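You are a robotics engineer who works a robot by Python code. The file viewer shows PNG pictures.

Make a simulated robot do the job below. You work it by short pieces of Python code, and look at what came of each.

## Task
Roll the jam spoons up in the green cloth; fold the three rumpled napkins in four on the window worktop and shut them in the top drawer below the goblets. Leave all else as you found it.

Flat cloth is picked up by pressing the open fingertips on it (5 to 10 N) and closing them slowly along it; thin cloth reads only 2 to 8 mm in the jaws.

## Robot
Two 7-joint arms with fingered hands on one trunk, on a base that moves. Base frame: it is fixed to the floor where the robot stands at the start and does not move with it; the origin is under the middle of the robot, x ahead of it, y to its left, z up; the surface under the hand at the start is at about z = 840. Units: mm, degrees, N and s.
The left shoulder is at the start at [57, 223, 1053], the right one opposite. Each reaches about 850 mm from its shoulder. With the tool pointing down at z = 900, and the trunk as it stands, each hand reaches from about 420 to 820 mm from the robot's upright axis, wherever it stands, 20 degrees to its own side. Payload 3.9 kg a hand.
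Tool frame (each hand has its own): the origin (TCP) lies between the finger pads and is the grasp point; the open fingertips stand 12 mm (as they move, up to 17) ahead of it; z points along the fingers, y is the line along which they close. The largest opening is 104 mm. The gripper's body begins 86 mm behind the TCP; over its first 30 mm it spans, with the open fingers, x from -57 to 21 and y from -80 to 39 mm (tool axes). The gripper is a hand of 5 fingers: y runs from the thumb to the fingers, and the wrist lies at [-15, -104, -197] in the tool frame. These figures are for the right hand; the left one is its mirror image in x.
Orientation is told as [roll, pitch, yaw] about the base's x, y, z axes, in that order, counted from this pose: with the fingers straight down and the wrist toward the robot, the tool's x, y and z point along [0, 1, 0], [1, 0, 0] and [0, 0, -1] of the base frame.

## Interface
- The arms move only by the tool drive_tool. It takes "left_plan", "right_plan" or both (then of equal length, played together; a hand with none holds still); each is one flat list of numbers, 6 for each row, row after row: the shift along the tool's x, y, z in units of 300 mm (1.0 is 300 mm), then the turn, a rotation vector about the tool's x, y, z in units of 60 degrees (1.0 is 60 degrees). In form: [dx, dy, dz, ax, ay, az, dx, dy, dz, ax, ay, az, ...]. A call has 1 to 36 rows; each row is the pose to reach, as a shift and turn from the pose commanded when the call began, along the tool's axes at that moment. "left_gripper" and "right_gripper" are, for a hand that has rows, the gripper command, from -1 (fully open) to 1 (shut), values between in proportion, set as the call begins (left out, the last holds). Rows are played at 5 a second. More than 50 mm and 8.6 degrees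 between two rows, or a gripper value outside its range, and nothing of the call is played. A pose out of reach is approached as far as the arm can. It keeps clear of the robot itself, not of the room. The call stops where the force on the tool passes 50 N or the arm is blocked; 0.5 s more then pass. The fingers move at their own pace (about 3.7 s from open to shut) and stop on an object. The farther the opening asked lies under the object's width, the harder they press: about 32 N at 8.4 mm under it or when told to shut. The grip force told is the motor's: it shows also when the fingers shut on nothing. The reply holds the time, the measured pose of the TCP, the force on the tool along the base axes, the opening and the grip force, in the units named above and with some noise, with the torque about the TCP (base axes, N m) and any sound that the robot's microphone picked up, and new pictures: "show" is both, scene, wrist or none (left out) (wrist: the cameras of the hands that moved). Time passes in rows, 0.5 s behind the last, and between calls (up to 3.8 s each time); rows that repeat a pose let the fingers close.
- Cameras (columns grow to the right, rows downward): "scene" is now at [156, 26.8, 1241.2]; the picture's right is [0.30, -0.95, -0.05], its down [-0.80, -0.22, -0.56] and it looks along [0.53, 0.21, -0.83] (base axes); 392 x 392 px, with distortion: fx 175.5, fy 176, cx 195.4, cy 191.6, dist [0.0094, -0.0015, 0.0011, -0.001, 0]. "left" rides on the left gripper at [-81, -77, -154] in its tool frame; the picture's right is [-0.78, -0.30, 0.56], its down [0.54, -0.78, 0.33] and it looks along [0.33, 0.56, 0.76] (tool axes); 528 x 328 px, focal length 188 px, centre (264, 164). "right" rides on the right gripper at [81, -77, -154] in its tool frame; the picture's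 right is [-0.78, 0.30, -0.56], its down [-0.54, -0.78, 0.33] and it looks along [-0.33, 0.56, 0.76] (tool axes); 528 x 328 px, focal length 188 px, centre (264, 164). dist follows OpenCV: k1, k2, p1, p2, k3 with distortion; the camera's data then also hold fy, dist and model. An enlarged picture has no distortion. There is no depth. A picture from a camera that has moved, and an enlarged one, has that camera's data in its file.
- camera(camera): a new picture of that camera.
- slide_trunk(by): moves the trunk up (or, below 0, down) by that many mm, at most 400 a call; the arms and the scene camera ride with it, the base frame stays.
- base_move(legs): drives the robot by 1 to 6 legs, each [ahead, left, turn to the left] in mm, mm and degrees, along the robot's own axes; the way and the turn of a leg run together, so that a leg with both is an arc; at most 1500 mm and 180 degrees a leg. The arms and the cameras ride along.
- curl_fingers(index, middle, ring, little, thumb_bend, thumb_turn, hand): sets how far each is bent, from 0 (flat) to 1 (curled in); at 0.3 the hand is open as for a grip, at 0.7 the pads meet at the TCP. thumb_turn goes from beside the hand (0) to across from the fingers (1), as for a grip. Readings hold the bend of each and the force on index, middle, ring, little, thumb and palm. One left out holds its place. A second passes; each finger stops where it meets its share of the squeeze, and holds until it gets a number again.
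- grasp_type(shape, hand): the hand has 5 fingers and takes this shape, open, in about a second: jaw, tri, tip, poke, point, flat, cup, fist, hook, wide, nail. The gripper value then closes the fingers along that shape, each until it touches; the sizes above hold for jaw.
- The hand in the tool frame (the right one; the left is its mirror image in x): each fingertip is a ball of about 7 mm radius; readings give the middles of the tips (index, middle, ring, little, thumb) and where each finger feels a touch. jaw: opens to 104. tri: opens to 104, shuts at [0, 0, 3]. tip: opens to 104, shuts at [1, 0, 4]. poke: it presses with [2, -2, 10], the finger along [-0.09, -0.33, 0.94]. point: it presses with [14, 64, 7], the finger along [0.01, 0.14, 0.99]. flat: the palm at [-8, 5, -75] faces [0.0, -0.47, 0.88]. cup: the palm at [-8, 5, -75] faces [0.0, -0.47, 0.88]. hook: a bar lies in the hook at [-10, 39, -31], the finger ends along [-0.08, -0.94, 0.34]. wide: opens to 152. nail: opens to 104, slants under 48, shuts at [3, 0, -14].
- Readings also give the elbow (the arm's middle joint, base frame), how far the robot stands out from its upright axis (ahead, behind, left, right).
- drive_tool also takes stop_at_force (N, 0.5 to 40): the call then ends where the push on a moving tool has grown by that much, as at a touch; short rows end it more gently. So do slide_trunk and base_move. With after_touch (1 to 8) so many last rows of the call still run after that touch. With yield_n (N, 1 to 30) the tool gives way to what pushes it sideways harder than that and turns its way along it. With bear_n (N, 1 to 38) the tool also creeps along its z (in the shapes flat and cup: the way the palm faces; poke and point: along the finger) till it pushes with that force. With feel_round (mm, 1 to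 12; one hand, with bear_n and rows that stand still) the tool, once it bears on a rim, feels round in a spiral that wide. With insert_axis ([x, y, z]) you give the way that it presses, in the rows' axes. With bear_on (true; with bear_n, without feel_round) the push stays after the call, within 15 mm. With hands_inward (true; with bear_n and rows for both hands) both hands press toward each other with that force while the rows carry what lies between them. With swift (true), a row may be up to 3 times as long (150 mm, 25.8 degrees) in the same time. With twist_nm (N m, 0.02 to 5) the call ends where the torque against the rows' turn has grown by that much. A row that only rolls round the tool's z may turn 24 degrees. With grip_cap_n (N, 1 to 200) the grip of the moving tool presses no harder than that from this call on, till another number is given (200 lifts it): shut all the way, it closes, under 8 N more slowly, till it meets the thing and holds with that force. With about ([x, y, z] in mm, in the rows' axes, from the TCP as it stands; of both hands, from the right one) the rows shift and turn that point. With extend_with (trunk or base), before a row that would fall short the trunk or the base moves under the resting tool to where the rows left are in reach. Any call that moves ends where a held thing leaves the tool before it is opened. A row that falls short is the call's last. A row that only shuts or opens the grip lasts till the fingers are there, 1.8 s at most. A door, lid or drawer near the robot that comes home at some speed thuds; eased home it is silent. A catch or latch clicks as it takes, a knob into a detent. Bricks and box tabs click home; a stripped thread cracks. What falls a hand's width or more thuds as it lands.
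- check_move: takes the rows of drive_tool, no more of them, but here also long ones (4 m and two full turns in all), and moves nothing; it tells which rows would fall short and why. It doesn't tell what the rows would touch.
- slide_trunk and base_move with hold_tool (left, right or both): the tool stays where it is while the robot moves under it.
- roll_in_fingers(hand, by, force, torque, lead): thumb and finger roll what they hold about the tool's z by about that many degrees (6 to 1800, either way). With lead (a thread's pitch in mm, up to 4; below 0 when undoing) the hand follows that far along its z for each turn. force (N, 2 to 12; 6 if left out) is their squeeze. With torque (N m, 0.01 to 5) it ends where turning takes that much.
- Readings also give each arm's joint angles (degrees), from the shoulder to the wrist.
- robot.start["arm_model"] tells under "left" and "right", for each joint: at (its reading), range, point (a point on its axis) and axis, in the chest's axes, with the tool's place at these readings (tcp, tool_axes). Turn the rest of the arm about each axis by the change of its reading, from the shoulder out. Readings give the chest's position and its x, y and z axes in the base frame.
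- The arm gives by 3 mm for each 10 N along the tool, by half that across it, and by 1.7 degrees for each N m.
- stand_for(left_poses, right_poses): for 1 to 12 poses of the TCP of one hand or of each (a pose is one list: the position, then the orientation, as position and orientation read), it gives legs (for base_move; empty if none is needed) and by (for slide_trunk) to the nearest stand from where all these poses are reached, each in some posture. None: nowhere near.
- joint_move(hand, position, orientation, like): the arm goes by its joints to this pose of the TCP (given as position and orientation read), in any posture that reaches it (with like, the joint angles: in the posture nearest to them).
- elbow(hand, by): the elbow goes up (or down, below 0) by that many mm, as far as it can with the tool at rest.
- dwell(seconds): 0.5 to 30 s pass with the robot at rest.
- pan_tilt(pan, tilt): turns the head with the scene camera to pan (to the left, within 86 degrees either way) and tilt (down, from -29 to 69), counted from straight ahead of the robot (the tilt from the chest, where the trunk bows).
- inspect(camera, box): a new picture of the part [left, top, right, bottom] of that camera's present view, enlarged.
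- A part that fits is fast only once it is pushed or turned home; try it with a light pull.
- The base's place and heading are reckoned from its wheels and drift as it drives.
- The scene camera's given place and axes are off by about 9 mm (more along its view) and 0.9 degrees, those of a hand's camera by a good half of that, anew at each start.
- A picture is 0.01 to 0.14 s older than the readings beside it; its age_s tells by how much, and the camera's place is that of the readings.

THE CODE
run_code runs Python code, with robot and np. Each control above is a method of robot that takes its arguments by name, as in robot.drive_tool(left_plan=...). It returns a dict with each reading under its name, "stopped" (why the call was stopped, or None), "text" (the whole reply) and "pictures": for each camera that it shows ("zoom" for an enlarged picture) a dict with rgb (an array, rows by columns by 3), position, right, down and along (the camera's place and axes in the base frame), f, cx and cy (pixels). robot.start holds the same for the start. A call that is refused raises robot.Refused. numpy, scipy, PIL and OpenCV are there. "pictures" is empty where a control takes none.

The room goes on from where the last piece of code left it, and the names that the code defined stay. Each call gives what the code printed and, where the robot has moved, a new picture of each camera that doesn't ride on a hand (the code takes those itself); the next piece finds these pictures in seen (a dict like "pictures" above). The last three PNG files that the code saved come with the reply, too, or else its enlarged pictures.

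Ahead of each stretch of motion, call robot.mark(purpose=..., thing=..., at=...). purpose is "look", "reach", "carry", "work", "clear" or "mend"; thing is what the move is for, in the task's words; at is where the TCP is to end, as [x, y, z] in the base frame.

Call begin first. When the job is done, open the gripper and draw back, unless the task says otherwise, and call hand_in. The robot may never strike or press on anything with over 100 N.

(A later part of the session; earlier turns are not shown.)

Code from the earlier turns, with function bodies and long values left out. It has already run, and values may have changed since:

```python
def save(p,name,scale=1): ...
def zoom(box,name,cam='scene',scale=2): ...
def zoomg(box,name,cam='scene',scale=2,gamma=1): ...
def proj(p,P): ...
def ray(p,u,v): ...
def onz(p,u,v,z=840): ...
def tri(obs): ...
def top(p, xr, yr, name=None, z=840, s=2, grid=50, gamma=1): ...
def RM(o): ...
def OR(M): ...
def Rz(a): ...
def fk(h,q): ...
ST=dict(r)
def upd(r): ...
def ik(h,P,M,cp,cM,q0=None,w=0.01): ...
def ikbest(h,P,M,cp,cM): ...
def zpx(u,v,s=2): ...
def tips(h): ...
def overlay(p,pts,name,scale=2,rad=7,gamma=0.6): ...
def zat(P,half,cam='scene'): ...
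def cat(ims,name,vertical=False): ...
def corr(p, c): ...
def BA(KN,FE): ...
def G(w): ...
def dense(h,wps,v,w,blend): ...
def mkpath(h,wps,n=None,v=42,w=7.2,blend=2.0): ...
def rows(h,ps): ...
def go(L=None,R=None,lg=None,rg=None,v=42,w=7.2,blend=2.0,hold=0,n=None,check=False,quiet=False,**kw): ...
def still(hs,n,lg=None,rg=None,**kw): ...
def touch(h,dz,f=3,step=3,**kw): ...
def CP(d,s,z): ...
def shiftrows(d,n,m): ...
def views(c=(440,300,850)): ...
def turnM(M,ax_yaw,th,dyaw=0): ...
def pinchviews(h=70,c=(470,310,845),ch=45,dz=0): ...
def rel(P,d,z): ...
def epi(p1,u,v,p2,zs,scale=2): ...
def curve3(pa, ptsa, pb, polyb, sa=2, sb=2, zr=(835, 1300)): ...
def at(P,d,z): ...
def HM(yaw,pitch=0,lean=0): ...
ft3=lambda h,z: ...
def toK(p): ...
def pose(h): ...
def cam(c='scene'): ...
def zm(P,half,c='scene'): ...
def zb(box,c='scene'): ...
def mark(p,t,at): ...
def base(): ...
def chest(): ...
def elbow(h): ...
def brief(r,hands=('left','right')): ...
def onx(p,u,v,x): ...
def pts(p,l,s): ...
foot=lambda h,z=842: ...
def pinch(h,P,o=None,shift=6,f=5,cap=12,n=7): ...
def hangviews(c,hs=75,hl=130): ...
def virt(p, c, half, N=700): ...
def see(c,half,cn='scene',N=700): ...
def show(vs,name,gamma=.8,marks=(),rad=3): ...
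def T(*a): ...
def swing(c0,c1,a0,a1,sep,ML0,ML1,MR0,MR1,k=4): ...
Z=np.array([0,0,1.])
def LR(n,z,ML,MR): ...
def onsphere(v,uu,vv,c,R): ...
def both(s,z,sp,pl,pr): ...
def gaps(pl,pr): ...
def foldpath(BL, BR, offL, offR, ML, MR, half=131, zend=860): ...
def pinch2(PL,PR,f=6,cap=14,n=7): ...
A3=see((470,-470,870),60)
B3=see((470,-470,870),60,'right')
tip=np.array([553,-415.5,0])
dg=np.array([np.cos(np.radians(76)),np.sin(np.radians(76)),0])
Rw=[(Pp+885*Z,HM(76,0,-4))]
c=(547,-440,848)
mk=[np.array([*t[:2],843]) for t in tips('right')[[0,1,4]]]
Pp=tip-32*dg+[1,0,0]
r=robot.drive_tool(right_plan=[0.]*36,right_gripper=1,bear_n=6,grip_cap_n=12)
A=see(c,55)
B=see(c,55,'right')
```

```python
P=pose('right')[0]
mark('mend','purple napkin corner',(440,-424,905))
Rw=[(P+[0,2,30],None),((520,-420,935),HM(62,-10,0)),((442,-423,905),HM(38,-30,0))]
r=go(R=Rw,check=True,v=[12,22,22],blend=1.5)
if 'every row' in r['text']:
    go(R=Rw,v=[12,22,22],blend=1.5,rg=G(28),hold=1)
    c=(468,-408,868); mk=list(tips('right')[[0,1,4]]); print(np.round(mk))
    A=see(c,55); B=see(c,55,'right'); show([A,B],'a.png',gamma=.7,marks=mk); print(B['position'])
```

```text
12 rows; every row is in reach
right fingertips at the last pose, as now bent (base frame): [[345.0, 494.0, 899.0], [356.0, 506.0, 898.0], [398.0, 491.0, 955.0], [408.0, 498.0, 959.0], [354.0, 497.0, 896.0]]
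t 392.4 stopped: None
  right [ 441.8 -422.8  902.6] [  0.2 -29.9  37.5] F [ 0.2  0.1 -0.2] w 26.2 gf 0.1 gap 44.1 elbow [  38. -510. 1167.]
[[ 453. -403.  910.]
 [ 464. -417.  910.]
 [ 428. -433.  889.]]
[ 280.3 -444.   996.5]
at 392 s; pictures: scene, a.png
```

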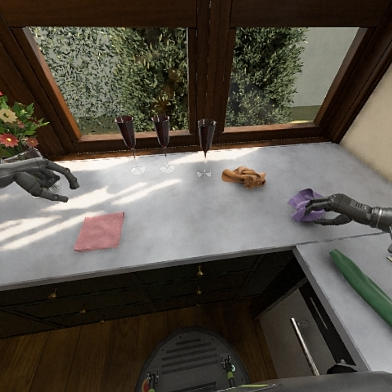

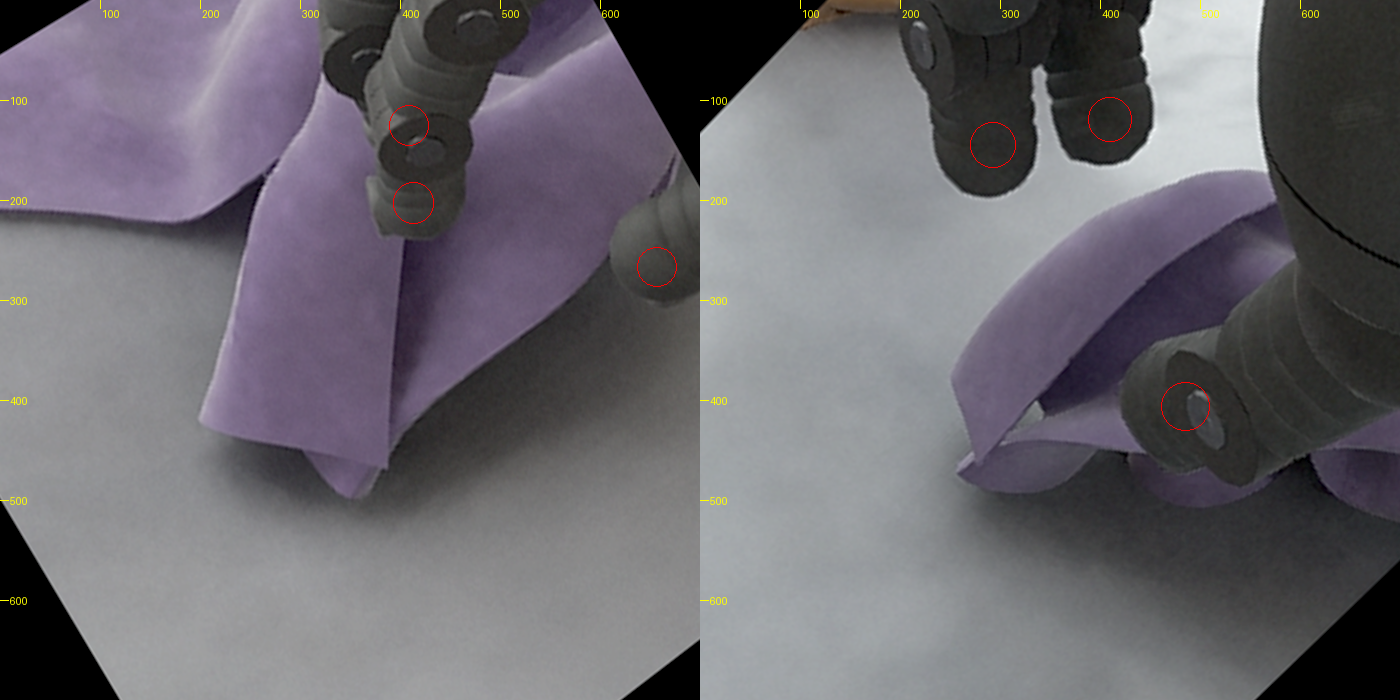

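```python
print(T((A,388,468),(B,278,464)),T((A,201,422),(B,252,380)))
ex=np.array([np.cos(np.radians(38)),np.sin(np.radians(38)),0]); ey=np.array([ex[1],-ex[0],0]); O=np.array([469,-401,0.])
def loc(P): return np.round([(P-O)@ex,(P-O)@ey,P[2]],1)
for q in curve3(A,[(388,468),(389,430),(392,380),(396,320),(402,245)],B,[(278,464),(305,430),(340,395),(380,335),(430,280),(500,235),(570,205)],1,1,(832,920)): print('edge',loc(q[0]),q[1])
for q in curve3(A,[(370,492),(400,430),(430,402),(470,372),(520,338),(580,290)],B,[(258,473),(280,458),(320,441),(370,443),(430,452),(520,455),(610,452)],1,1,(832,920)): print('low',loc(q[0]),q[1])
print(loc(T((A,201,422),(B,252,380))[0]),[loc(t) for t in mk])
```

```text
(array([ 454.1, -399.8,  855.6]), array([0.8, 0.8])) (array([ 482.6, -389.7,  853.3]), array([3.4, 3.4]))
edge [-10.8  -9.4 855.8] 0.1
edge [-11.1  -5.2 860.1] 1.2
edge [-11.7   0.2 865.7] 1.1
edge [-12.4   5.6 873.6] 0.8
edge [-13.5  13.5 882.2] 0.2
low [ -7.9 -11.3 852.5] 0.7
low [-12.9  -3.1 858. ] 0.2
low [-17.8   1.9 859.1] 0.5
low [-24.3   7.5 860.2] 0.5
low [-32.3  11.2 863.9] 1.1
low [-42.1  17.3 868.4] 0.8
[ 17.7  -0.5 853.3] [array([-14.3,  -8.2, 910.3]), array([-14.3,   9.6, 910.2]), array([-52.2,  -0.3, 889.2])]
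at 392 s; pictures: none, as the robot has not moved
```

```python
M=HM(38,-36,-15); th=np.array(ST['right_fingertips'][4])
def thumb_at(x,y,z,M=M,th=th): return O+x*ex+y*ey+z*Z-M@th
Rw=[(thumb_at(-36,11,878),M),(thumb_at(-15,11,870),M),(thumb_at(-1,10,868),M)]
mark('reach','purple napkin corner',Rw[-1][0])
go(R=Rw,v=8,blend=1)
mk=list(tips('right')[[0,1,4]]); print([loc(t) for t in mk])
A=see(c,55); B=see(c,55,'right'); show([A,B],'a.png',gamma=.7,marks=mk)
```

```text
t 394.5 stopped: None
  right [ 486.9 -398.7  882.6] [-14.7 -36.1  38.1] F [-0.  -0.1 -0.2] w 26.2 gf 0.1 gap 44.1 elbow [  60. -511. 1152.]
[array([ 36.3,   1.6, 890.7]), array([ 33.8,  18.8, 894.3]), array([ -0.2,   9.5, 867.4])]
at 395 s; pictures: scene, a.png
```

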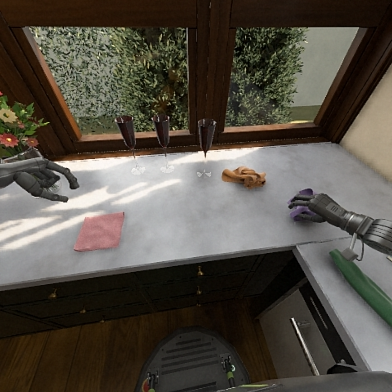

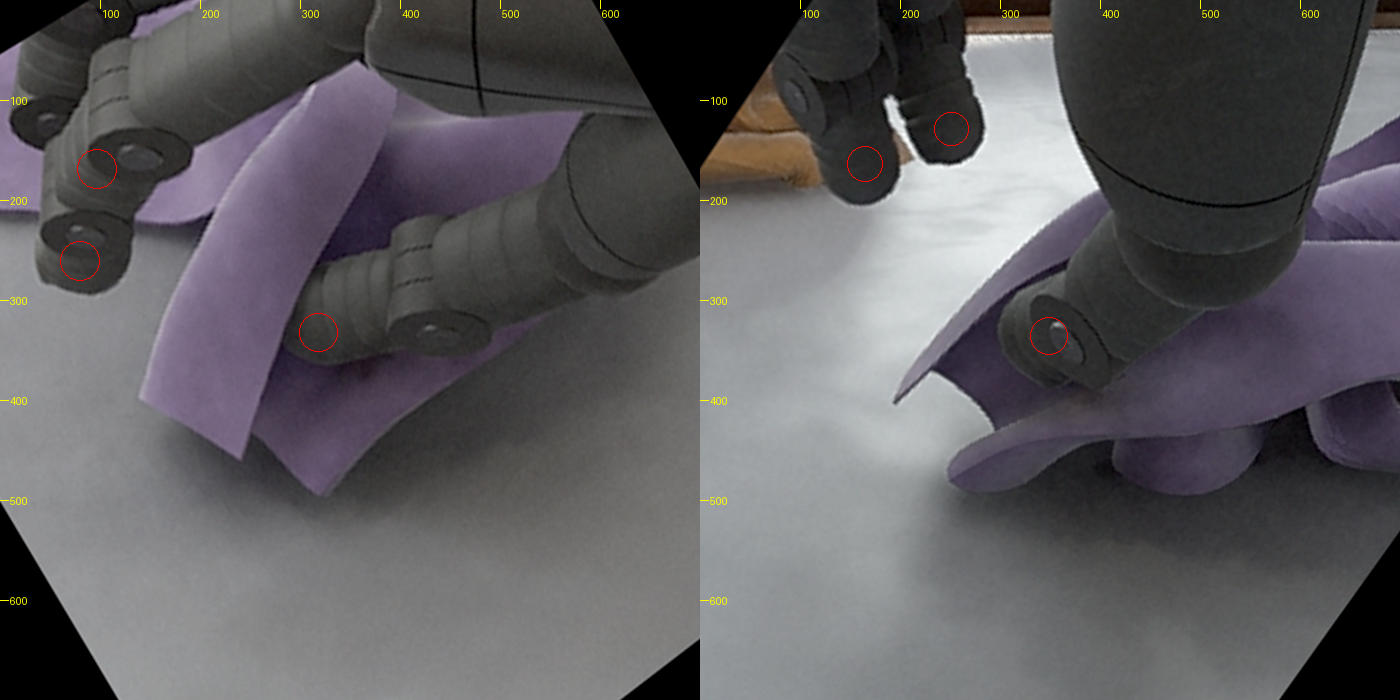

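```python
t0=T((A,243,460),(B,195,404)); t1=T((A,140,397),(B,232,367)); print(loc(t0[0]),t0[1],loc(t1[0]),t1[1])
for q in curve3(A,[(258,400),(275,340),(305,275),(345,215)],B,[(195,404),(230,365),(280,320),(320,287),(370,260),(400,240)],1,1,(832,920)): print('edge',loc(q[0]),q[1])
```

```text
[ 12.  -12.2 859.4] [1.1 1.1] [ 28.4   8.5 853.6] [1. 1.]
edge [  9.4  -4.  865.9] 1.2
edge [  6.6   3.5 871.6] 0.9
edge [  1.7  11.8 877.7] 0.4
edge [ -4.7  18.4 884.3] 12.0
at 395 s; pictures: none, as the robot has not moved
```

```python
Pt=thumb_at(11.5,6,860.5,M,np.array([0,-6,3.5]))
go(R=[(Pt,M)],n=4,hold=4,rg=1,grip_cap_n=10)
print(ST['right_fingertips'])
mk=list(tips('right')[[0,1,4]]); print([loc(t) for t in mk])
A=see(c,55); B=see(c,55,'right'); show([A,B],'a.png',gamma=.7)
```

```text
t 396.7 stopped: None
  right [ 483.8 -396.5  866.6] [-15.2 -35.8  38.3] F [ 0.1  0.1 -0.3] w 0.0 gf 10.7 gap 14.2 elbow [  67. -511. 1151.]
[[9.7, 2.5, 4.2], [-8.4, 5.8, 6.5], [-24.8, -7.1, -60.2], [-35.6, -7.8, -65.4], [-1.7, -6.0, 3.8]]
[array([ 20.2,  -2.7, 862.7]), array([ 21.5,  15.3, 866.7]), array([ 11.4,   8.2, 860.5])]
at 397 s; pictures: scene, a.png
```

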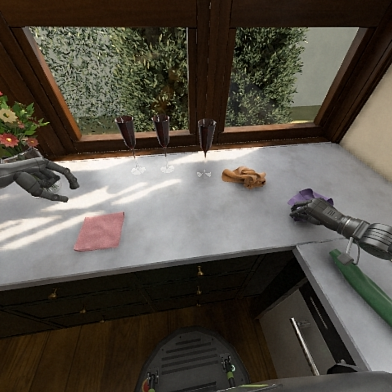

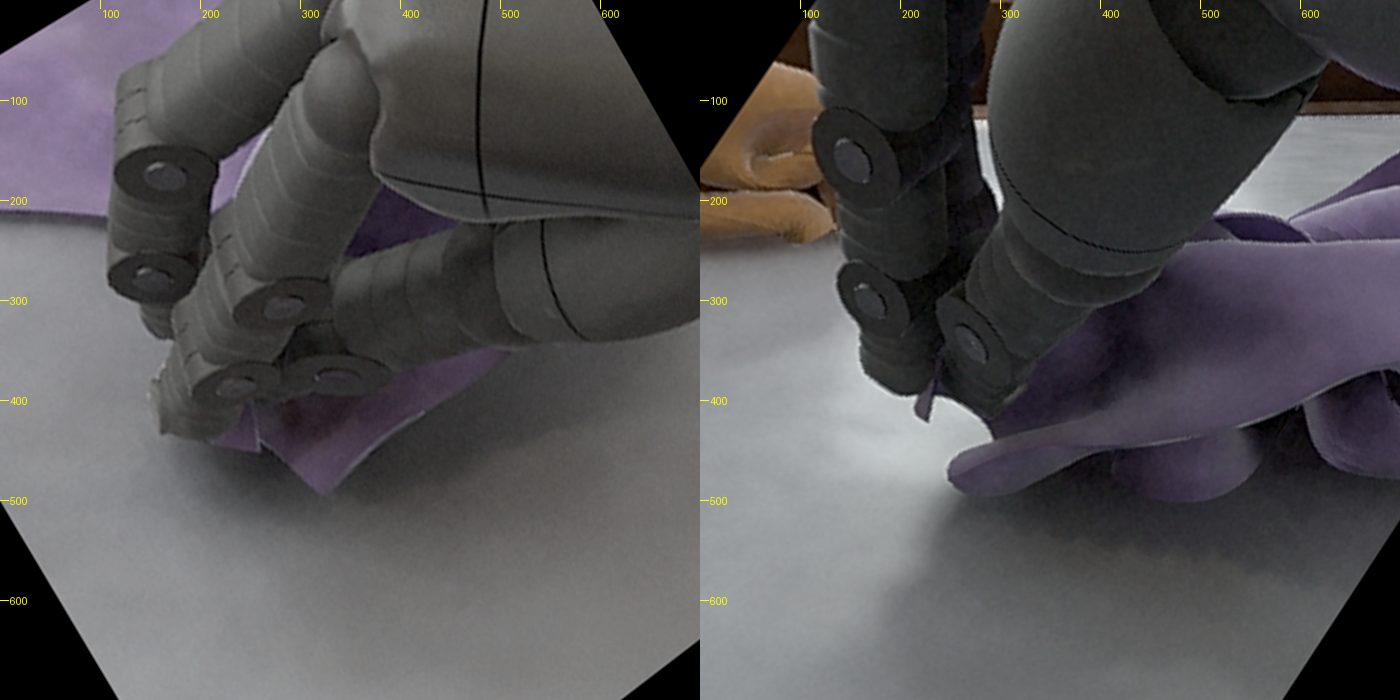

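```python
P=pose('right')[0]
Rw=[(P+[0,0,45],HM(36,-30,-8)),((505,-350,1060),HM(25,-15,20)),((540,-60,1140),HM(10,-5,45))]
r=go(R=Rw,check=True,v=[15,28,32],blend=2)
if 'every row' in r['text']:
    mark('carry','purple napkin',Rw[-1][0])
    go(R=Rw,v=[15,28,32],blend=2,hold=2)
    c=(540,-80,985); A=see(c,190); B=see(c,190,'left'); show([A,B],'a.png',gamma=.7)
    Rc=cam('right'); overlay(Rc,[],'b.png',2,gamma=.7); print(B['position'])
```

```text
21 rows; every row is in reach
right fingertips at the last pose, as now bent (base frame): [[-29.0, 541.0, 1144.0], [-20.0, 550.0, 1131.0], [41.0, 553.0, 1164.0], [52.0, 556.0, 1160.0], [-19.0, 537.0, 1136.0]]
t 403.6 stopped: None
  right [ 540.2  -60.4 1140. ] [45.1 -5.4  9.6] F [ 0.2 -0.3  0.1] w 0.0 gf 9.8 gap 12.3 elbow [ 215. -371. 1388.]
[ 414.9  340.5 1208.1]
at 404 s; pictures: scene, a.png, b.png
```

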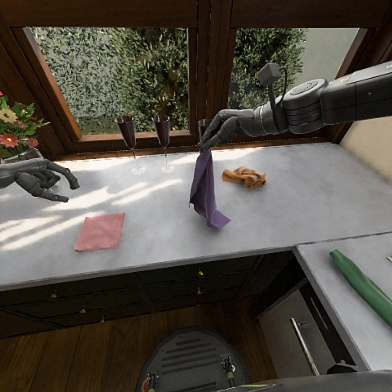

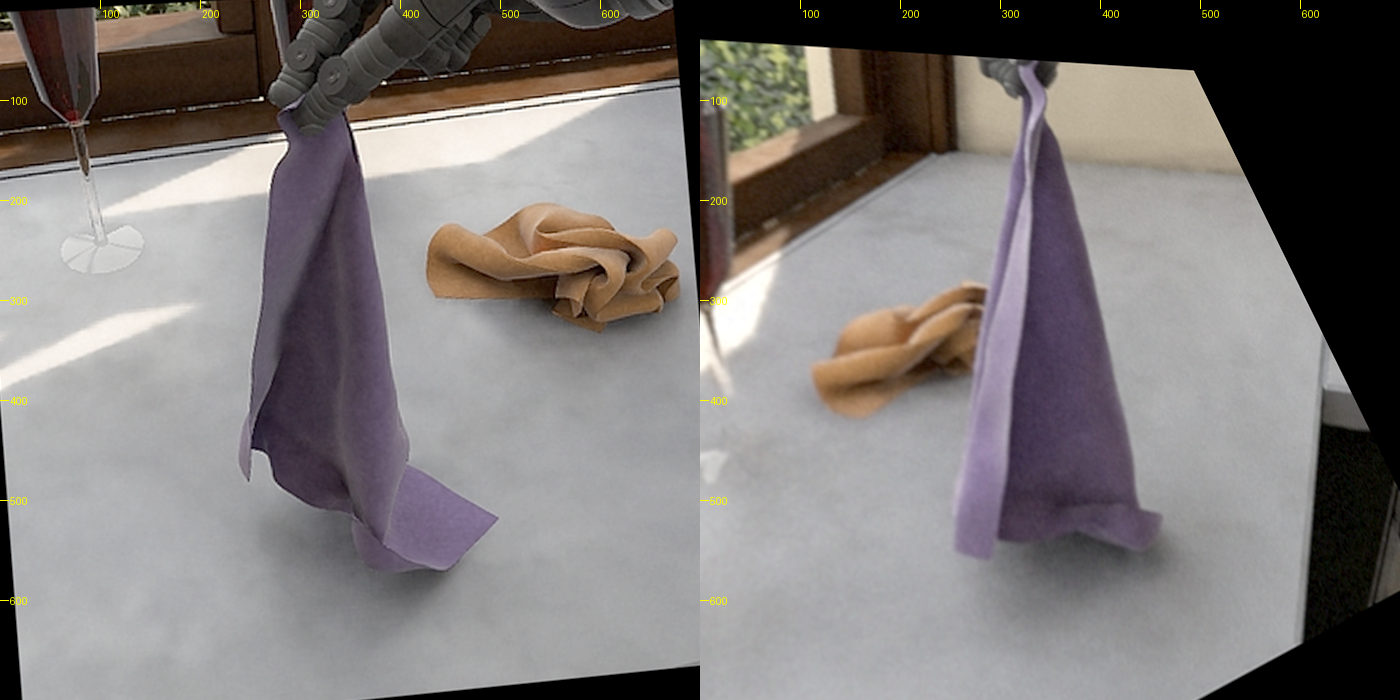

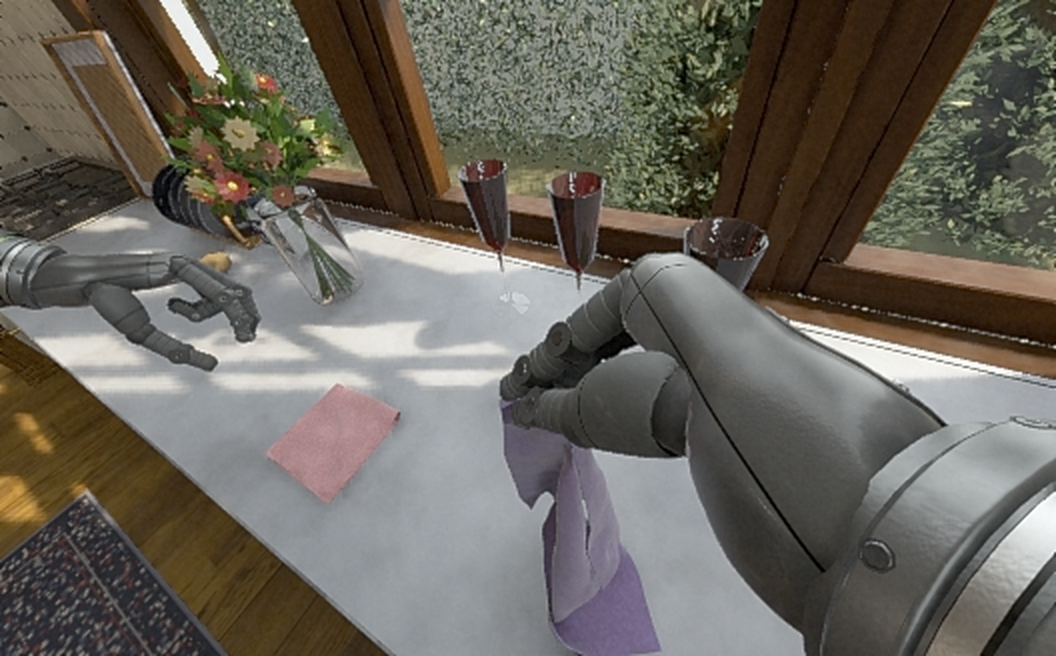

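```python
cc,er=T((A,249,481),(B,292,558)); print(cc,er,np.linalg.norm(cc-pose('right')[0]))
A2=see(cc+[15,0,15],50); B2=see(cc+[15,0,15],50,'left'); C2=see(cc+[15,0,15],50,'right'); show([A2,B2],'a.png',gamma=.65); show([C2],'b.png',gamma=.65)
```

```text
[552.2 -20.2 882.3] [3.9 3.9] 261.0519164176789
at 405 s; pictures: a.png, b.png
```

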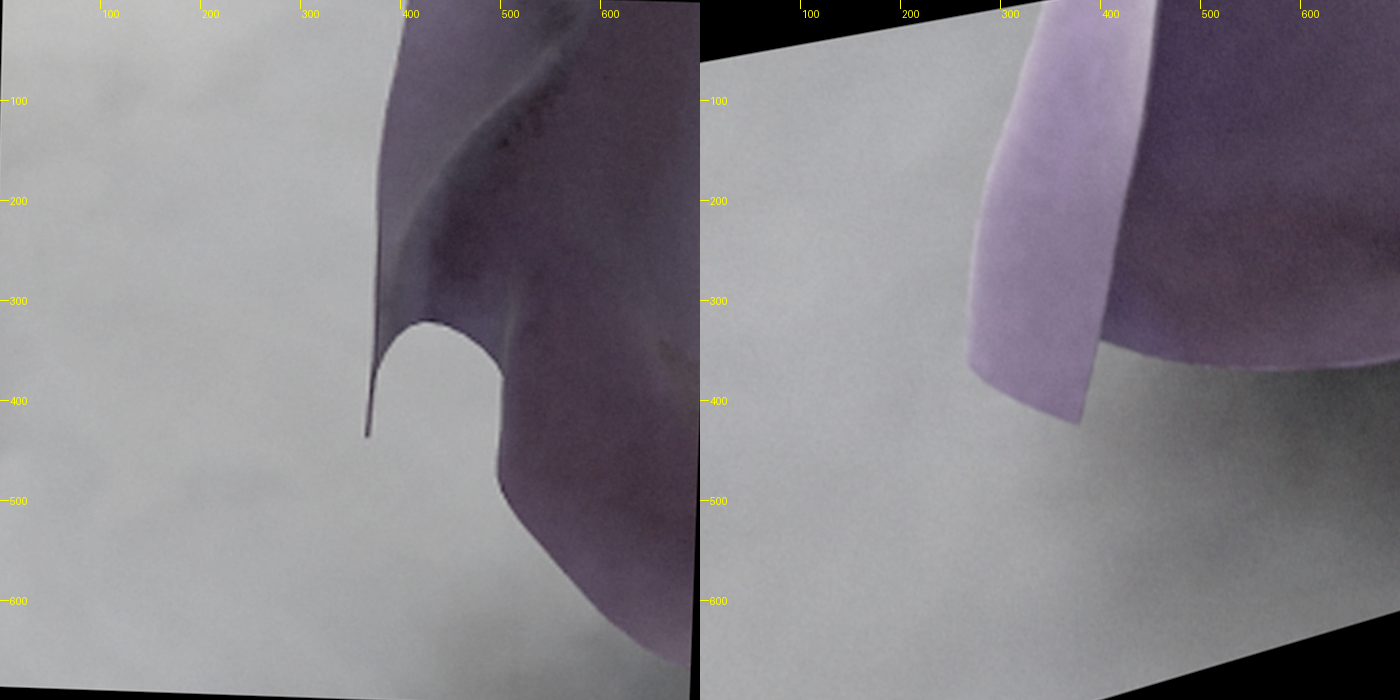

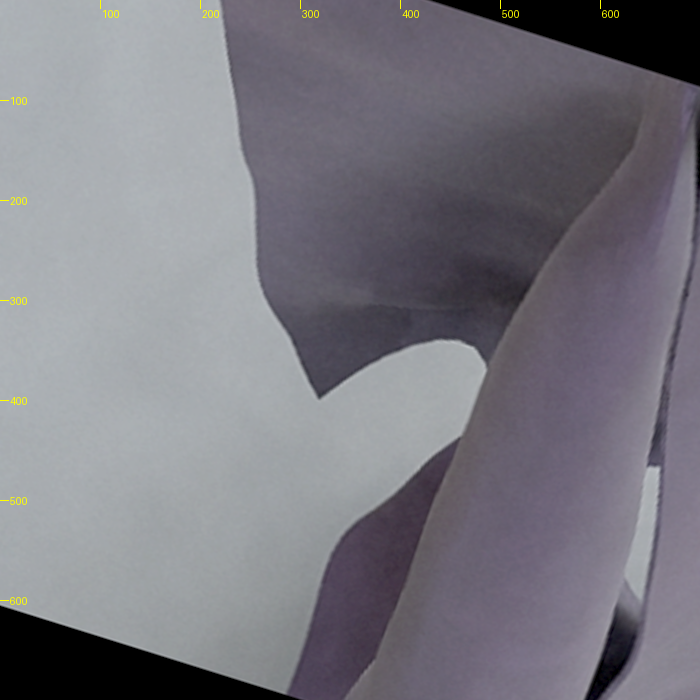

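```python
cc,er=T((A2,368,436),(B2,379,424),(C2,319,399)); print(cc,er)
print(T((A2,368,436),(C2,319,399)),T((B2,379,424),(C2,319,399)))
for q in curve3(B2,[(330,408),(295,390),(270,368)],C2,[(319,399),(370,362),(420,342),(460,340),(488,368)],1,1,(860,930)): print('bottom',q)
for q in curve3(B2,[(395,365),(412,280),(430,180),(452,50)],A2,[(368,436),(375,380),(379,300),(379,200),(387,110),(406,0)],1,1,(870,980)): print('edge',q)
print(T((A2,425,320),(C2,450,339)),T((A2,502,490),(C2,345,535)))
for y,l,p in [(60,-50,0),(70,-45,0),(50,-50,0),(80,-45,0)]:
    q=ikbest('left',np.array([565,-20,897.]),HM(y,p,l),*chest()); print(y,l,round(q[1],1),q[2].round(),round(q[3]))
```

```text
[561.9 -20.6 885. ] [1.8 0.7 1.4]
(array([560.5, -20.9, 887.1]), array([1.4, 1.4])) (array([561.9, -19.3, 885.8]), array([0.3, 0.3]))
bottom (array([570.3, -20.4, 885.4]), np.float64(0.8))
bottom (array([576.9, -22.7, 884.9]), np.float64(1.1))
bottom (array([583.5, -28.4, 882.8]), np.float64(0.4))
edge (array([561.2, -23. , 894.3]), np.float64(0.4))
edge (array([559. , -23.4, 910. ]), np.float64(1.3))
edge (array([556.4, -22.9, 928.3]), np.float64(1.4))
edge (array([553.6, -23.2, 950.1]), np.float64(0.5))
(array([578.5, -30.3, 891.8]), array([2.5, 2.5])) (array([547.9, -38.5, 888. ]), array([1.7, 1.7]))
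60 -50 0.0 [230. 202. 882.] 15
70 -45 0.0 [242. 166. 899.] 9
50 -50 0.0 [249. 249. 887.] 24
80 -45 0.0 [247. 140. 914.] 4
at 405 s; pictures: none, as the robot has not moved
```

```python
M=HM(58,0,-50); thL=np.array([0.3,-19,2.7])
def tl(P,M=M,t=thL): return np.array(P,float)-M@t
Lw=[((500,110,960),HM(30,-5,-45)),(tl((525,-24,903)),M),(tl((548,-31,899)),M),(tl((566,-31,897)),M)]
r=go(L=Lw,check=True,v=[40,25,12,10],blend=1.2)
if 'every row' in r['text']:
    mark('reach','purple napkin second corner',Lw[-1][0])
    go(L=Lw,v=[40,25,12,10],blend=1.2,lg=G(22),hold=1)
    mk=list(tips('left')[[0,1,4]]); print(np.round(mk))
    c=(570,-22,897); A2=see(c,45); B2=see(c,45,'left'); C2=see(c,45,'right'); show([A2,B2],'a.png',gamma=.65,marks=mk); show([C2],'b.png',gamma=.65,marks=mk)
```

```text
18 rows; every row is in reach
left fingertips at the last pose, as now bent (base frame): [[-85.0, 587.0, 903.0], [-89.0, 577.0, 890.0], [-87.0, 514.0, 916.0], [-91.0, 503.0, 912.0], [-49.0, 565.0, 898.0]]
t 409.8 stopped: None
  left [575.1 -14.6 899.7] [-49.9   0.1  57.9] F [-0.2 -1.3  0.2] w 22.4 gf 0.0 gap 37.7 elbow [322. 273. 948.]
[[592.  -4. 904.]
 [583.   2. 891.]
 [566. -32. 898.]]
at 410 s; pictures: scene, a.png, b.png
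```

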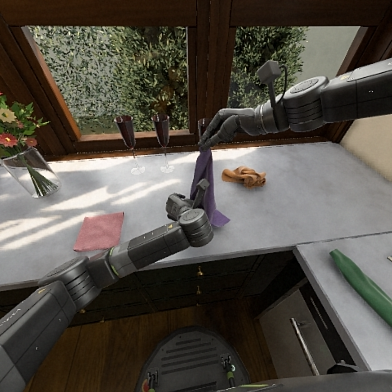

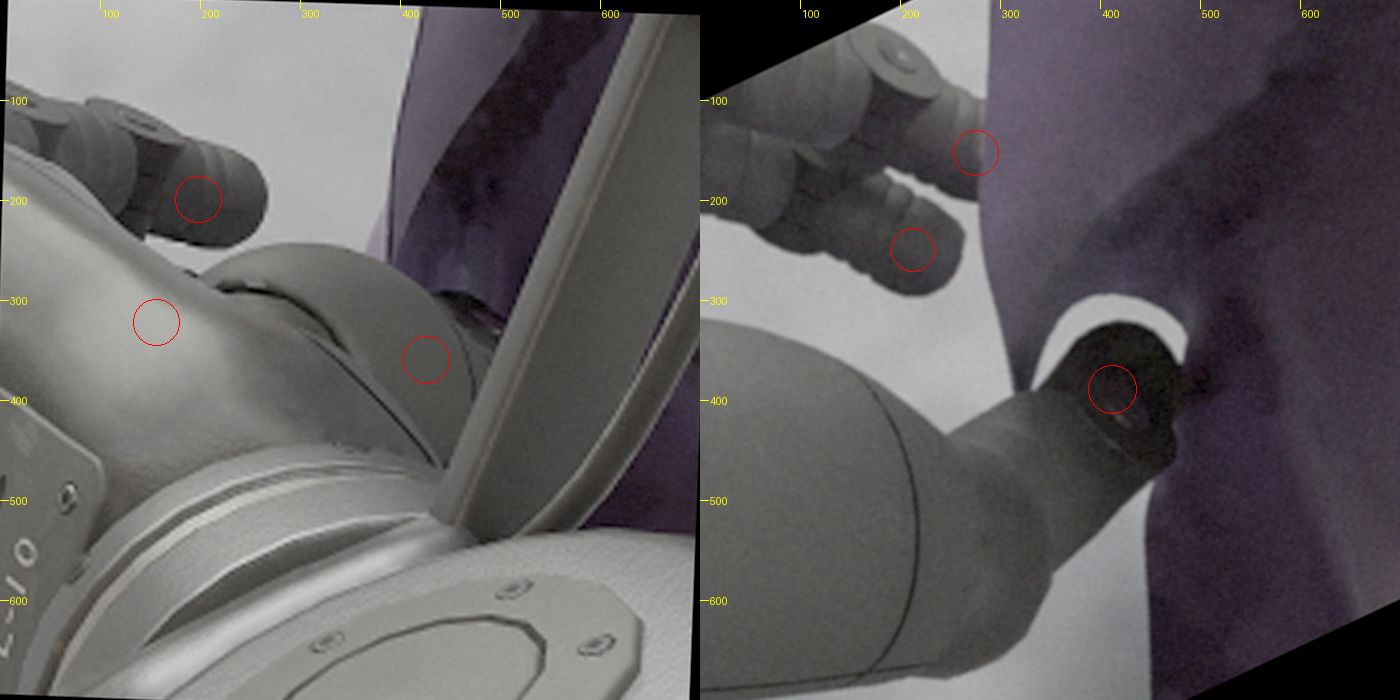

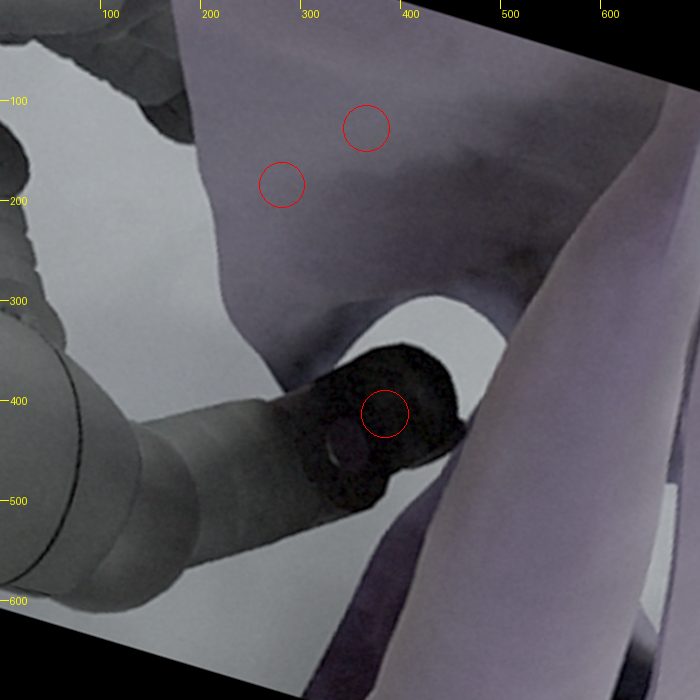

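```python
P=pose('left')[0]
go(L=[(P+[-1,-4,0],None)],n=2,hold=5,lg=1,grip_cap_n=10)
print(ST['left_fingertips'],np.linalg.norm(pose('left')[0]-pose('right')[0]))
B2=see(c,45,'left'); C2=see(c,45,'right'); show([B2,C2],'a.png',gamma=.65)
Lw=[((545,40,945),HM(35,0,-35)),((490,105,1050),HM(5,-3,-12)),((462,122,1120),HM(-8,-5,0))]
Rw=[((530,-75,1135),HM(8,-5,48)),((490,-105,1125),HM(3,-3,55)),((462,-118,1120),HM(0,-3,60))]
r=go(L=Lw,R=Rw,check=True,v=24,blend=1.5)
n=max(mkpath('left',Lw,None,24,7.2,1.5),mkpath('right',Rw,None,24,7.2,1.5))
gaps(mkpath('left',Lw,n,24,7.2,1.5),mkpath('right',Rw,n,24,7.2,1.5))
```

```text
t 411.8 stopped: None
  left [574.7 -18.4 899.3] [-49.9   0.1  57.9] F [ 0.  -1.3  0.2] w 0.0 gf 9.7 gap 13.4 elbow [322. 269. 948.]
[[-8.6, 5.0, 5.5], [8.5, 4.7, 5.3], [25.0, -6.8, -58.4], [36.6, -7.2, -63.8], [0.0, -5.0, 3.4]] 246.76470574212993
15 rows; every row is in reach
left fingertips at the last pose, as now bent (base frame): [[-178.0, 442.0, 1115.0], [-197.0, 443.0, 1115.0], [-212.0, 425.0, 1179.0], [-223.0, 423.0, 1184.0], [-188.0, 434.0, 1115.0]]
right fingertips at the last pose, as now bent (base frame): [[39.0, 473.0, 1127.0], [46.0, 479.0, 1109.0], [117.0, 479.0, 1131.0], [126.0, 479.0, 1123.0], [45.0, 469.0, 1117.0]]
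sep [244, 236, 230, 226, 222, 217, 214, 214, 216, 221, 227, 230, 234, 238, 240]
cam [249, 243, 239, 239, 239, 237, 237, 238, 242, 248, 254, 257, 260, 264, 266]
at 412 s; pictures: scene, a.png
```

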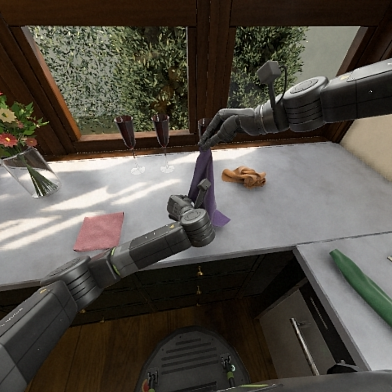

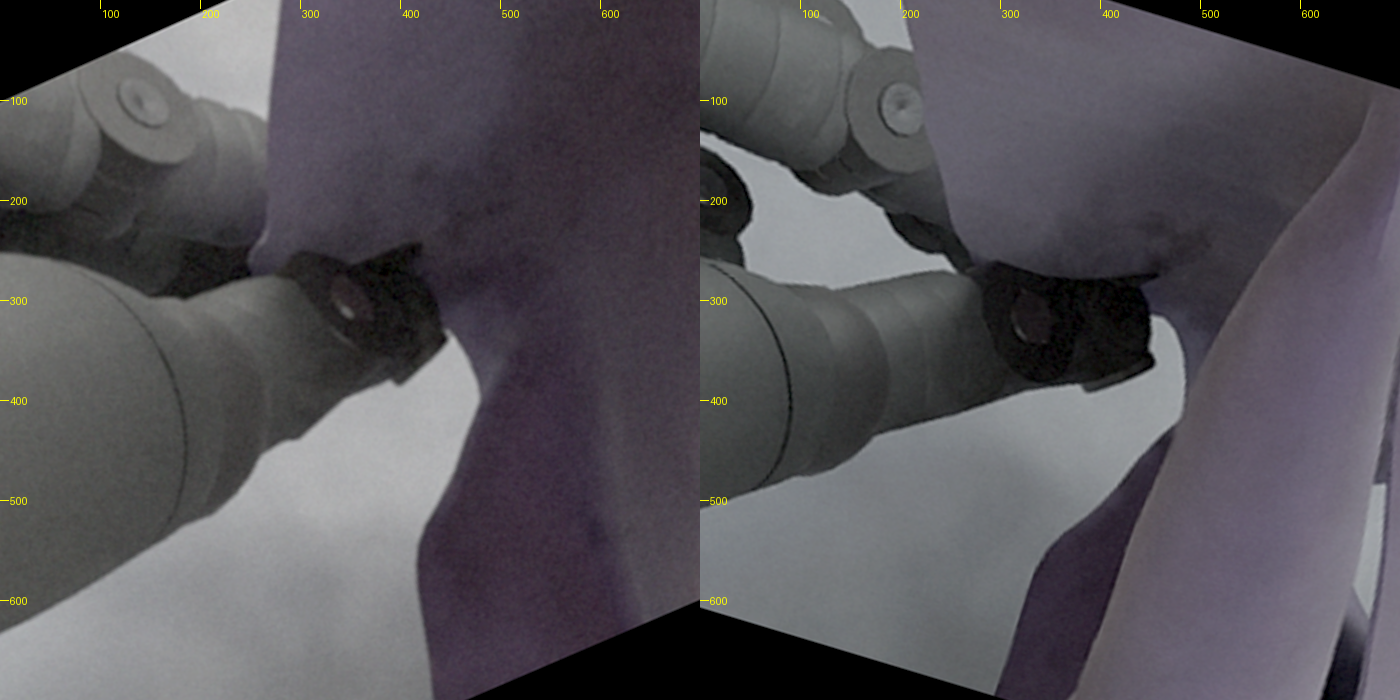

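```python
Lw=[((540,55,950),HM(35,0,-35)),((480,130,1050),HM(5,-3,-12)),((450,154,1122),HM(-8,-5,5))]
Rw=[((525,-65,1138),HM(8,-5,48)),((480,-82,1128),HM(3,-3,55)),((450,-90,1122),HM(0,-3,62))]
r=go(L=Lw,R=Rw,check=True,v=24,blend=1.5)
if 'every row' in r['text']:
    mark('work','purple napkin',Lw[-1][0])
    go(L=Lw,R=Rw,v=24,blend=1.5,hold=2)
    c=(450,32,1000)
    A=see(c,190); B=see(c,170,'right'); C=see(c,170,'left'); show([A],'a.png',gamma=.7); show([C,B],'b.png',gamma=.7)
```

```text
15 rows; every row is in reach
left fingertips at the last pose, as now bent (base frame): [[-209.0, 426.0, 1116.0], [-227.0, 426.0, 1118.0], [-237.0, 408.0, 1182.0], [-247.0, 407.0, 1189.0], [-218.0, 417.0, 1117.0]]
right fingertips at the last pose, as now bent (base frame): [[13.0, 457.0, 1129.0], [20.0, 463.0, 1111.0], [91.0, 464.0, 1131.0], [100.0, 463.0, 1122.0], [19.0, 453.0, 1119.0]]
t 416.0 stopped: None
  left [ 447.7  154.4 1122.1] [ 5.  -5.3 -8.1] F [-0.4 -3.3  0.1] w 0.0 gf 10.2 gap 13.8 elbow [ 333.  456. 1210.]
  right [ 449.   -88.8 1122.5] [62.  -3.1  0.3] F [0.1 2.6 0.3] w 0.0 gf 9.9 gap 12.3 elbow [ 140. -475. 1295.]
at 416 s; pictures: scene, a.png, b.png
```

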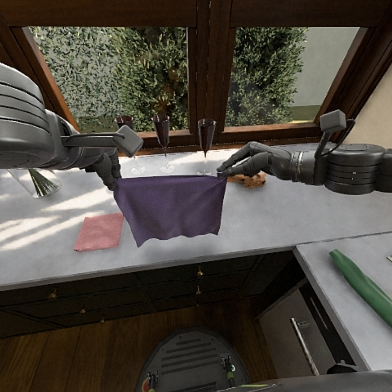

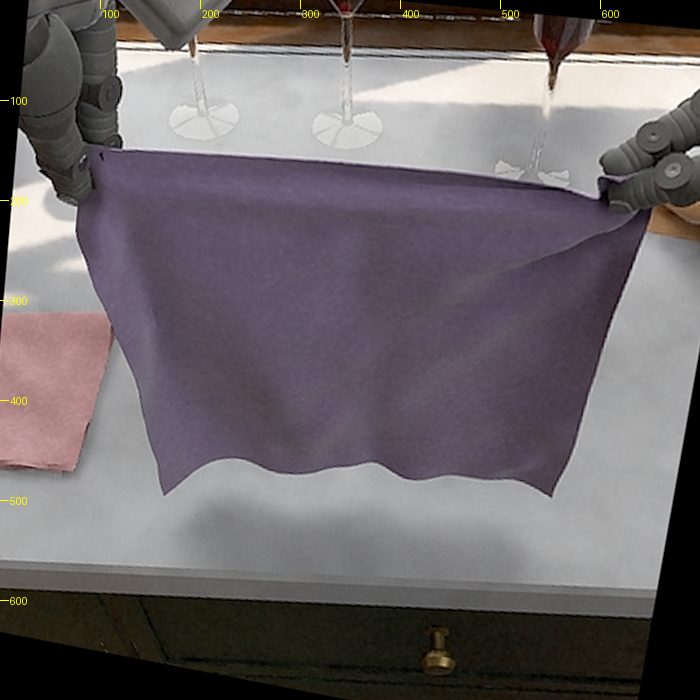

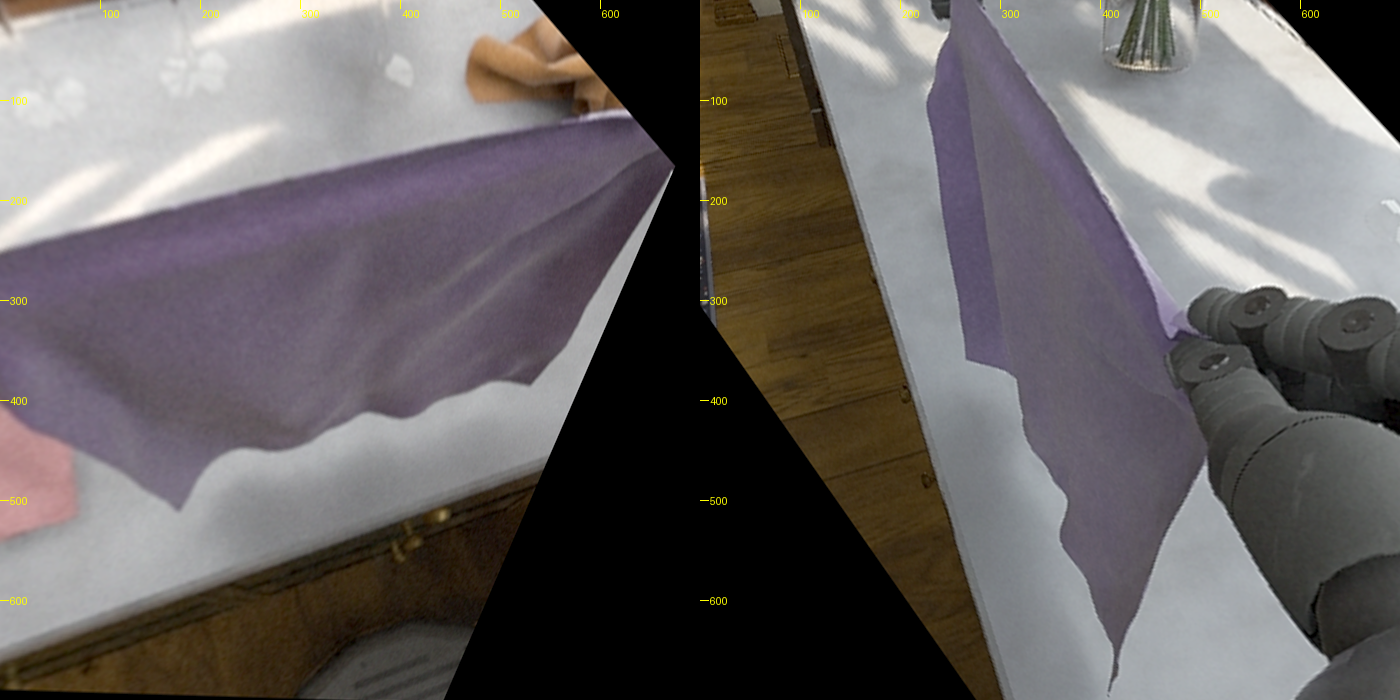

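```python
Lw=[((466,151,1092),HM(-8,-5,3)),((648,151,948),HM(-8,-5,0))]
Rw=[((466,-86,1092),HM(0,-3,60)),((648,-86,948),HM(3,-3,56))]
r=go(L=Lw,R=Rw,check=True,v=22,blend=1.2)
if 'every row' in r['text']:
    mark('work','purple napkin',Lw[-1][0])
    go(L=Lw,R=Rw,v=22,blend=1.2,hold=1)
    S=zm((550,35,870),90); top(S,(400,780),(-160,220),'a.png',s=2.1,z=842,gamma=.7)
    c=(570,35,880); A=see(c,170); C=see(c,170,'right'); show([A,C],'b.png',gamma=.7)
```

```text
14 rows; right hand would fall short: row 14 (row 14: joint 1, 2 at its end (1 is at the shoulder); short by 7.0 mm and 0.0 degrees; another posture of the arm reaches the last pose; with extend_with the robot looks for a place from which the rows are in reach)
left fingertips at the last pose, as now bent (base frame): [[-234.0, 624.0, 943.0], [-253.0, 625.0, 944.0], [-269.0, 609.0, 1012.0], [-281.0, 608.0, 1017.0], [-245.0, 616.0, 943.0]]
right fingertips at the last pose, as now bent (base frame): [[-19.0, 653.0, 954.0], [-11.0, 658.0, 936.0], [58.0, 662.0, 963.0], [68.0, 663.0, 956.0], [-12.0, 650.0, 944.0]]
at 417 s; pictures: scene
```

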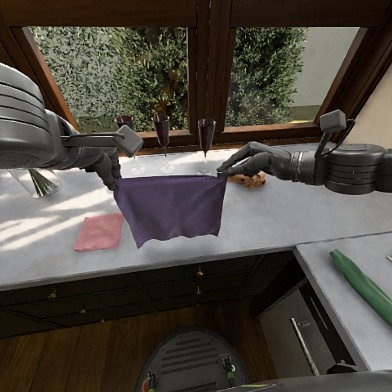

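```python
print(ST['right_joint angles'])
for o in [HM(15,-12,50),HM(25,-18,42),HM(10,-20,55)]:
    Rw=[((466,-86,1092),HM(2,-5,60)),((648,-86,948),o)]
    R2=Rw+[((585,-86,949),HM(25,-18,42)),((530,-86,926),HM(40,-26,32)),((490,-86,888),HM(52,-30,22)),((472,-86,860),HM(62,-34,12))]
    r=robot.check_move(right_plan=rows('right',mkpath('right',Rw,14,22,7.2,1.2))); print(r['text'].split('\n')[0][:160])
    r=robot.check_move(right_plan=rows('right',mkpath('right',R2,28,22,7.2,1.2))); print('   ',r['text'].split('\n')[0][:160])
```

```text
[-19.4, 116.4, 19.4, 133.1, 27.7, -0.5, 147.3]
right hand would fall short: row 13, 14 (row 13: joint 1, 2 at its end (1 is at the shoulder); short by 10.0 mm and 1.0 degrees; another posture of the arm reac
    right hand would fall short: row 15, 16, 28 (row 15: joint 1, 2 at its end (1 is at the shoulder); short by 8.0 mm and 1.0 degrees; another posture of the arm r
right hand would fall short: row 13, 14 (row 13: joint 1, 2 at its end (1 is at the shoulder); short by 14.0 mm and 2.0 degrees; another posture of the arm reac
    right hand would fall short: row 15, 16, 17, 28 (row 15: joint 1, 2 at its end (1 is at the shoulder); short by 12.0 mm and 1.0 degrees; another posture of the 
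right hand would fall short: row 13, 14 (row 13: joint 1, 2 at its end (1 is at the shoulder); short by 16.0 mm and 1.0 degrees; another posture of the arm reac
    right hand would fall short: row 15, 16, 17, 28 (row 15: joint 1, 2 at its end (1 is at the shoulder); short by 14.0 mm and 1.0 degrees; another posture of the
at 417 s; pictures: scene
```

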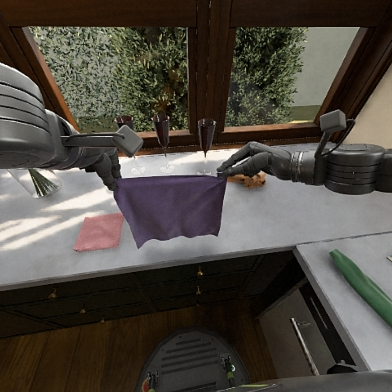

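```python
r=robot.elbow(hand='right',by=-230); brief(r,['right']); print(ST['right_joint angles'])
Rw=[((466,-86,1092),HM(2,-5,60)),((648,-86,948),HM(5,-5,55))]
R2=Rw+[((585,-86,949),HM(15,-12,50)),((530,-86,926),HM(35,-24,36)),((490,-86,888),HM(52,-30,22)),((472,-86,860),HM(62,-34,12))]
r=robot.check_move(right_plan=rows('right',mkpath('right',R2,28,22,7.2,1.2))); print('   ',r['text'].split('\n')[0][:260])
```

```text
t 419.5 stopped: None
  right [ 449.   -89.3 1122.2] [62.1 -2.9  0.2] F [0.1 2.6 0.3] w 0.0 gf 10.7 gap 12.3 elbow [ 144. -501. 1189.]
  >> right hand out of reach, approached as far as the arm can: row 1
[-64.3, 101.5, 73.0, 133.1, 85.2, -21.5, 82.6]
    right hand would fall short: row 28 (row 28: joint 1, 2 at its end (1 is at the shoulder); short by 7.0 mm and 2.0 degrees; another posture of the arm reaches the last pose; with extend_with the robot looks for a place from which the rows are in reach)
at 420 s; pictures: scene
```

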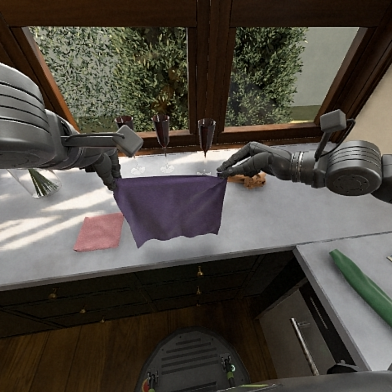

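```python
Lw=[((470,151,1092),HM(-8,-5,3)),((652,151,948),HM(-8,-5,0))]
Rw=[((470,-86,1092),HM(2,-5,60)),((652,-86,948),HM(5,-5,55))]
r=go(L=Lw,R=Rw,check=True,v=22,blend=1.2)
if 'every row' in r['text']:
    mark('work','purple napkin',Lw[-1][0])
    go(L=Lw,R=Rw,v=22,blend=1.2,hold=1); print(ST['right_joint angles'])
    S=zm((550,35,870),90); top(S,(400,780),(-160,220),'a.png',s=2.1,z=842,gamma=.7)
    c=(570,35,880); A=see(c,170); C=see(c,170,'right'); show([A,C],'b.png',gamma=.7)
```

```text
14 rows; right hand would fall short: row 13, 14 (row 13: joint 1, 2 at its end (1 is at the shoulder); short by 3.0 mm and 0.0 degrees; another posture of the arm reaches the last pose; with extend_with the robot looks for a place from which the rows are in reach)
left fingertips at the last pose, as now bent (base frame): [[-235.0, 628.0, 943.0], [-254.0, 629.0, 944.0], [-270.0, 613.0, 1012.0], [-282.0, 612.0, 1017.0], [-246.0, 620.0, 943.0]]
right fingertips at the last pose, as now bent (base frame): [[-20.0, 657.0, 955.0], [-12.0, 664.0, 937.0], [56.0, 669.0, 966.0], [67.0, 670.0, 958.0], [-13.0, 654.0, 945.0]]
at 420 s; pictures: scene
```

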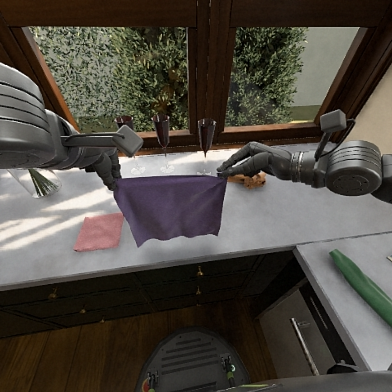

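```python
go(L=[((449,150,1121),None)],R=[((449,-85,1121),None)],n=1,quiet=True)
r=robot.slide_trunk(by=-70,hold_tool='both'); brief(r); print(chest()[0],ST['right_joint angles'])
Lw=[((470,151,1092),HM(-8,-5,3)),((652,151,948),HM(-8,-5,0))]
Rw=[((470,-86,1092),HM(2,-5,60)),((652,-86,948),HM(5,-5,55))]
r=go(L=Lw,R=Rw,check=True,v=22,blend=1.2)
if 'every row' in r['text']:
    mark('work','purple napkin',Lw[-1][0])
    go(L=Lw,R=Rw,v=22,blend=1.2,hold=1); print(ST['right_joint angles'])
    S=zm((550,35,870),95); top(S,(400,780),(-160,220),'a.png',s=2.1,z=842,gamma=.7)
    c=(570,35,880); A=see(c,170); C=see(c,170,'right'); show([A,C],'b.png',gamma=.7)
```

```text
t 423.3 stopped: None
  left [ 449.1  150.3 1121.1] [ 4.8 -5.4 -8. ] F [-0.4 -0.6  0.3] w 0.0 gf 9.9 gap 13.8 elbow [ 352.  441. 1182.]
  right [ 449.8  -83.4 1121.5] [62.1 -3.   0.2] F [0.  0.  0.2] w 0.0 gf 10.2 gap 12.3 elbow [ 163. -500. 1131.]
[  51.9   39.1 1092. ] [-51.8, 102.2, 81.1, 133.5, 96.1, -32.0, 84.2]
14 rows; right hand would fall short: row 14 (row 14: joint 1, 5 at its end (1 is at the shoulder); short by 10.0 mm and 0.0 degrees; another posture of the arm reaches the last pose; with extend_with the robot looks for a place from which the rows are in reach)
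left fingertips at the last pose, as now bent (base frame): [[-235.0, 628.0, 942.0], [-254.0, 629.0, 943.0], [-270.0, 612.0, 1012.0], [-282.0, 612.0, 1017.0], [-246.0, 620.0, 943.0]]
right fingertips at the last pose, as now bent (base frame): [[-19.0, 656.0, 954.0], [-10.0, 663.0, 937.0], [58.0, 668.0, 965.0], [68.0, 669.0, 957.0], [-12.0, 653.0, 944.0]]
at 423 s; pictures: scene
```

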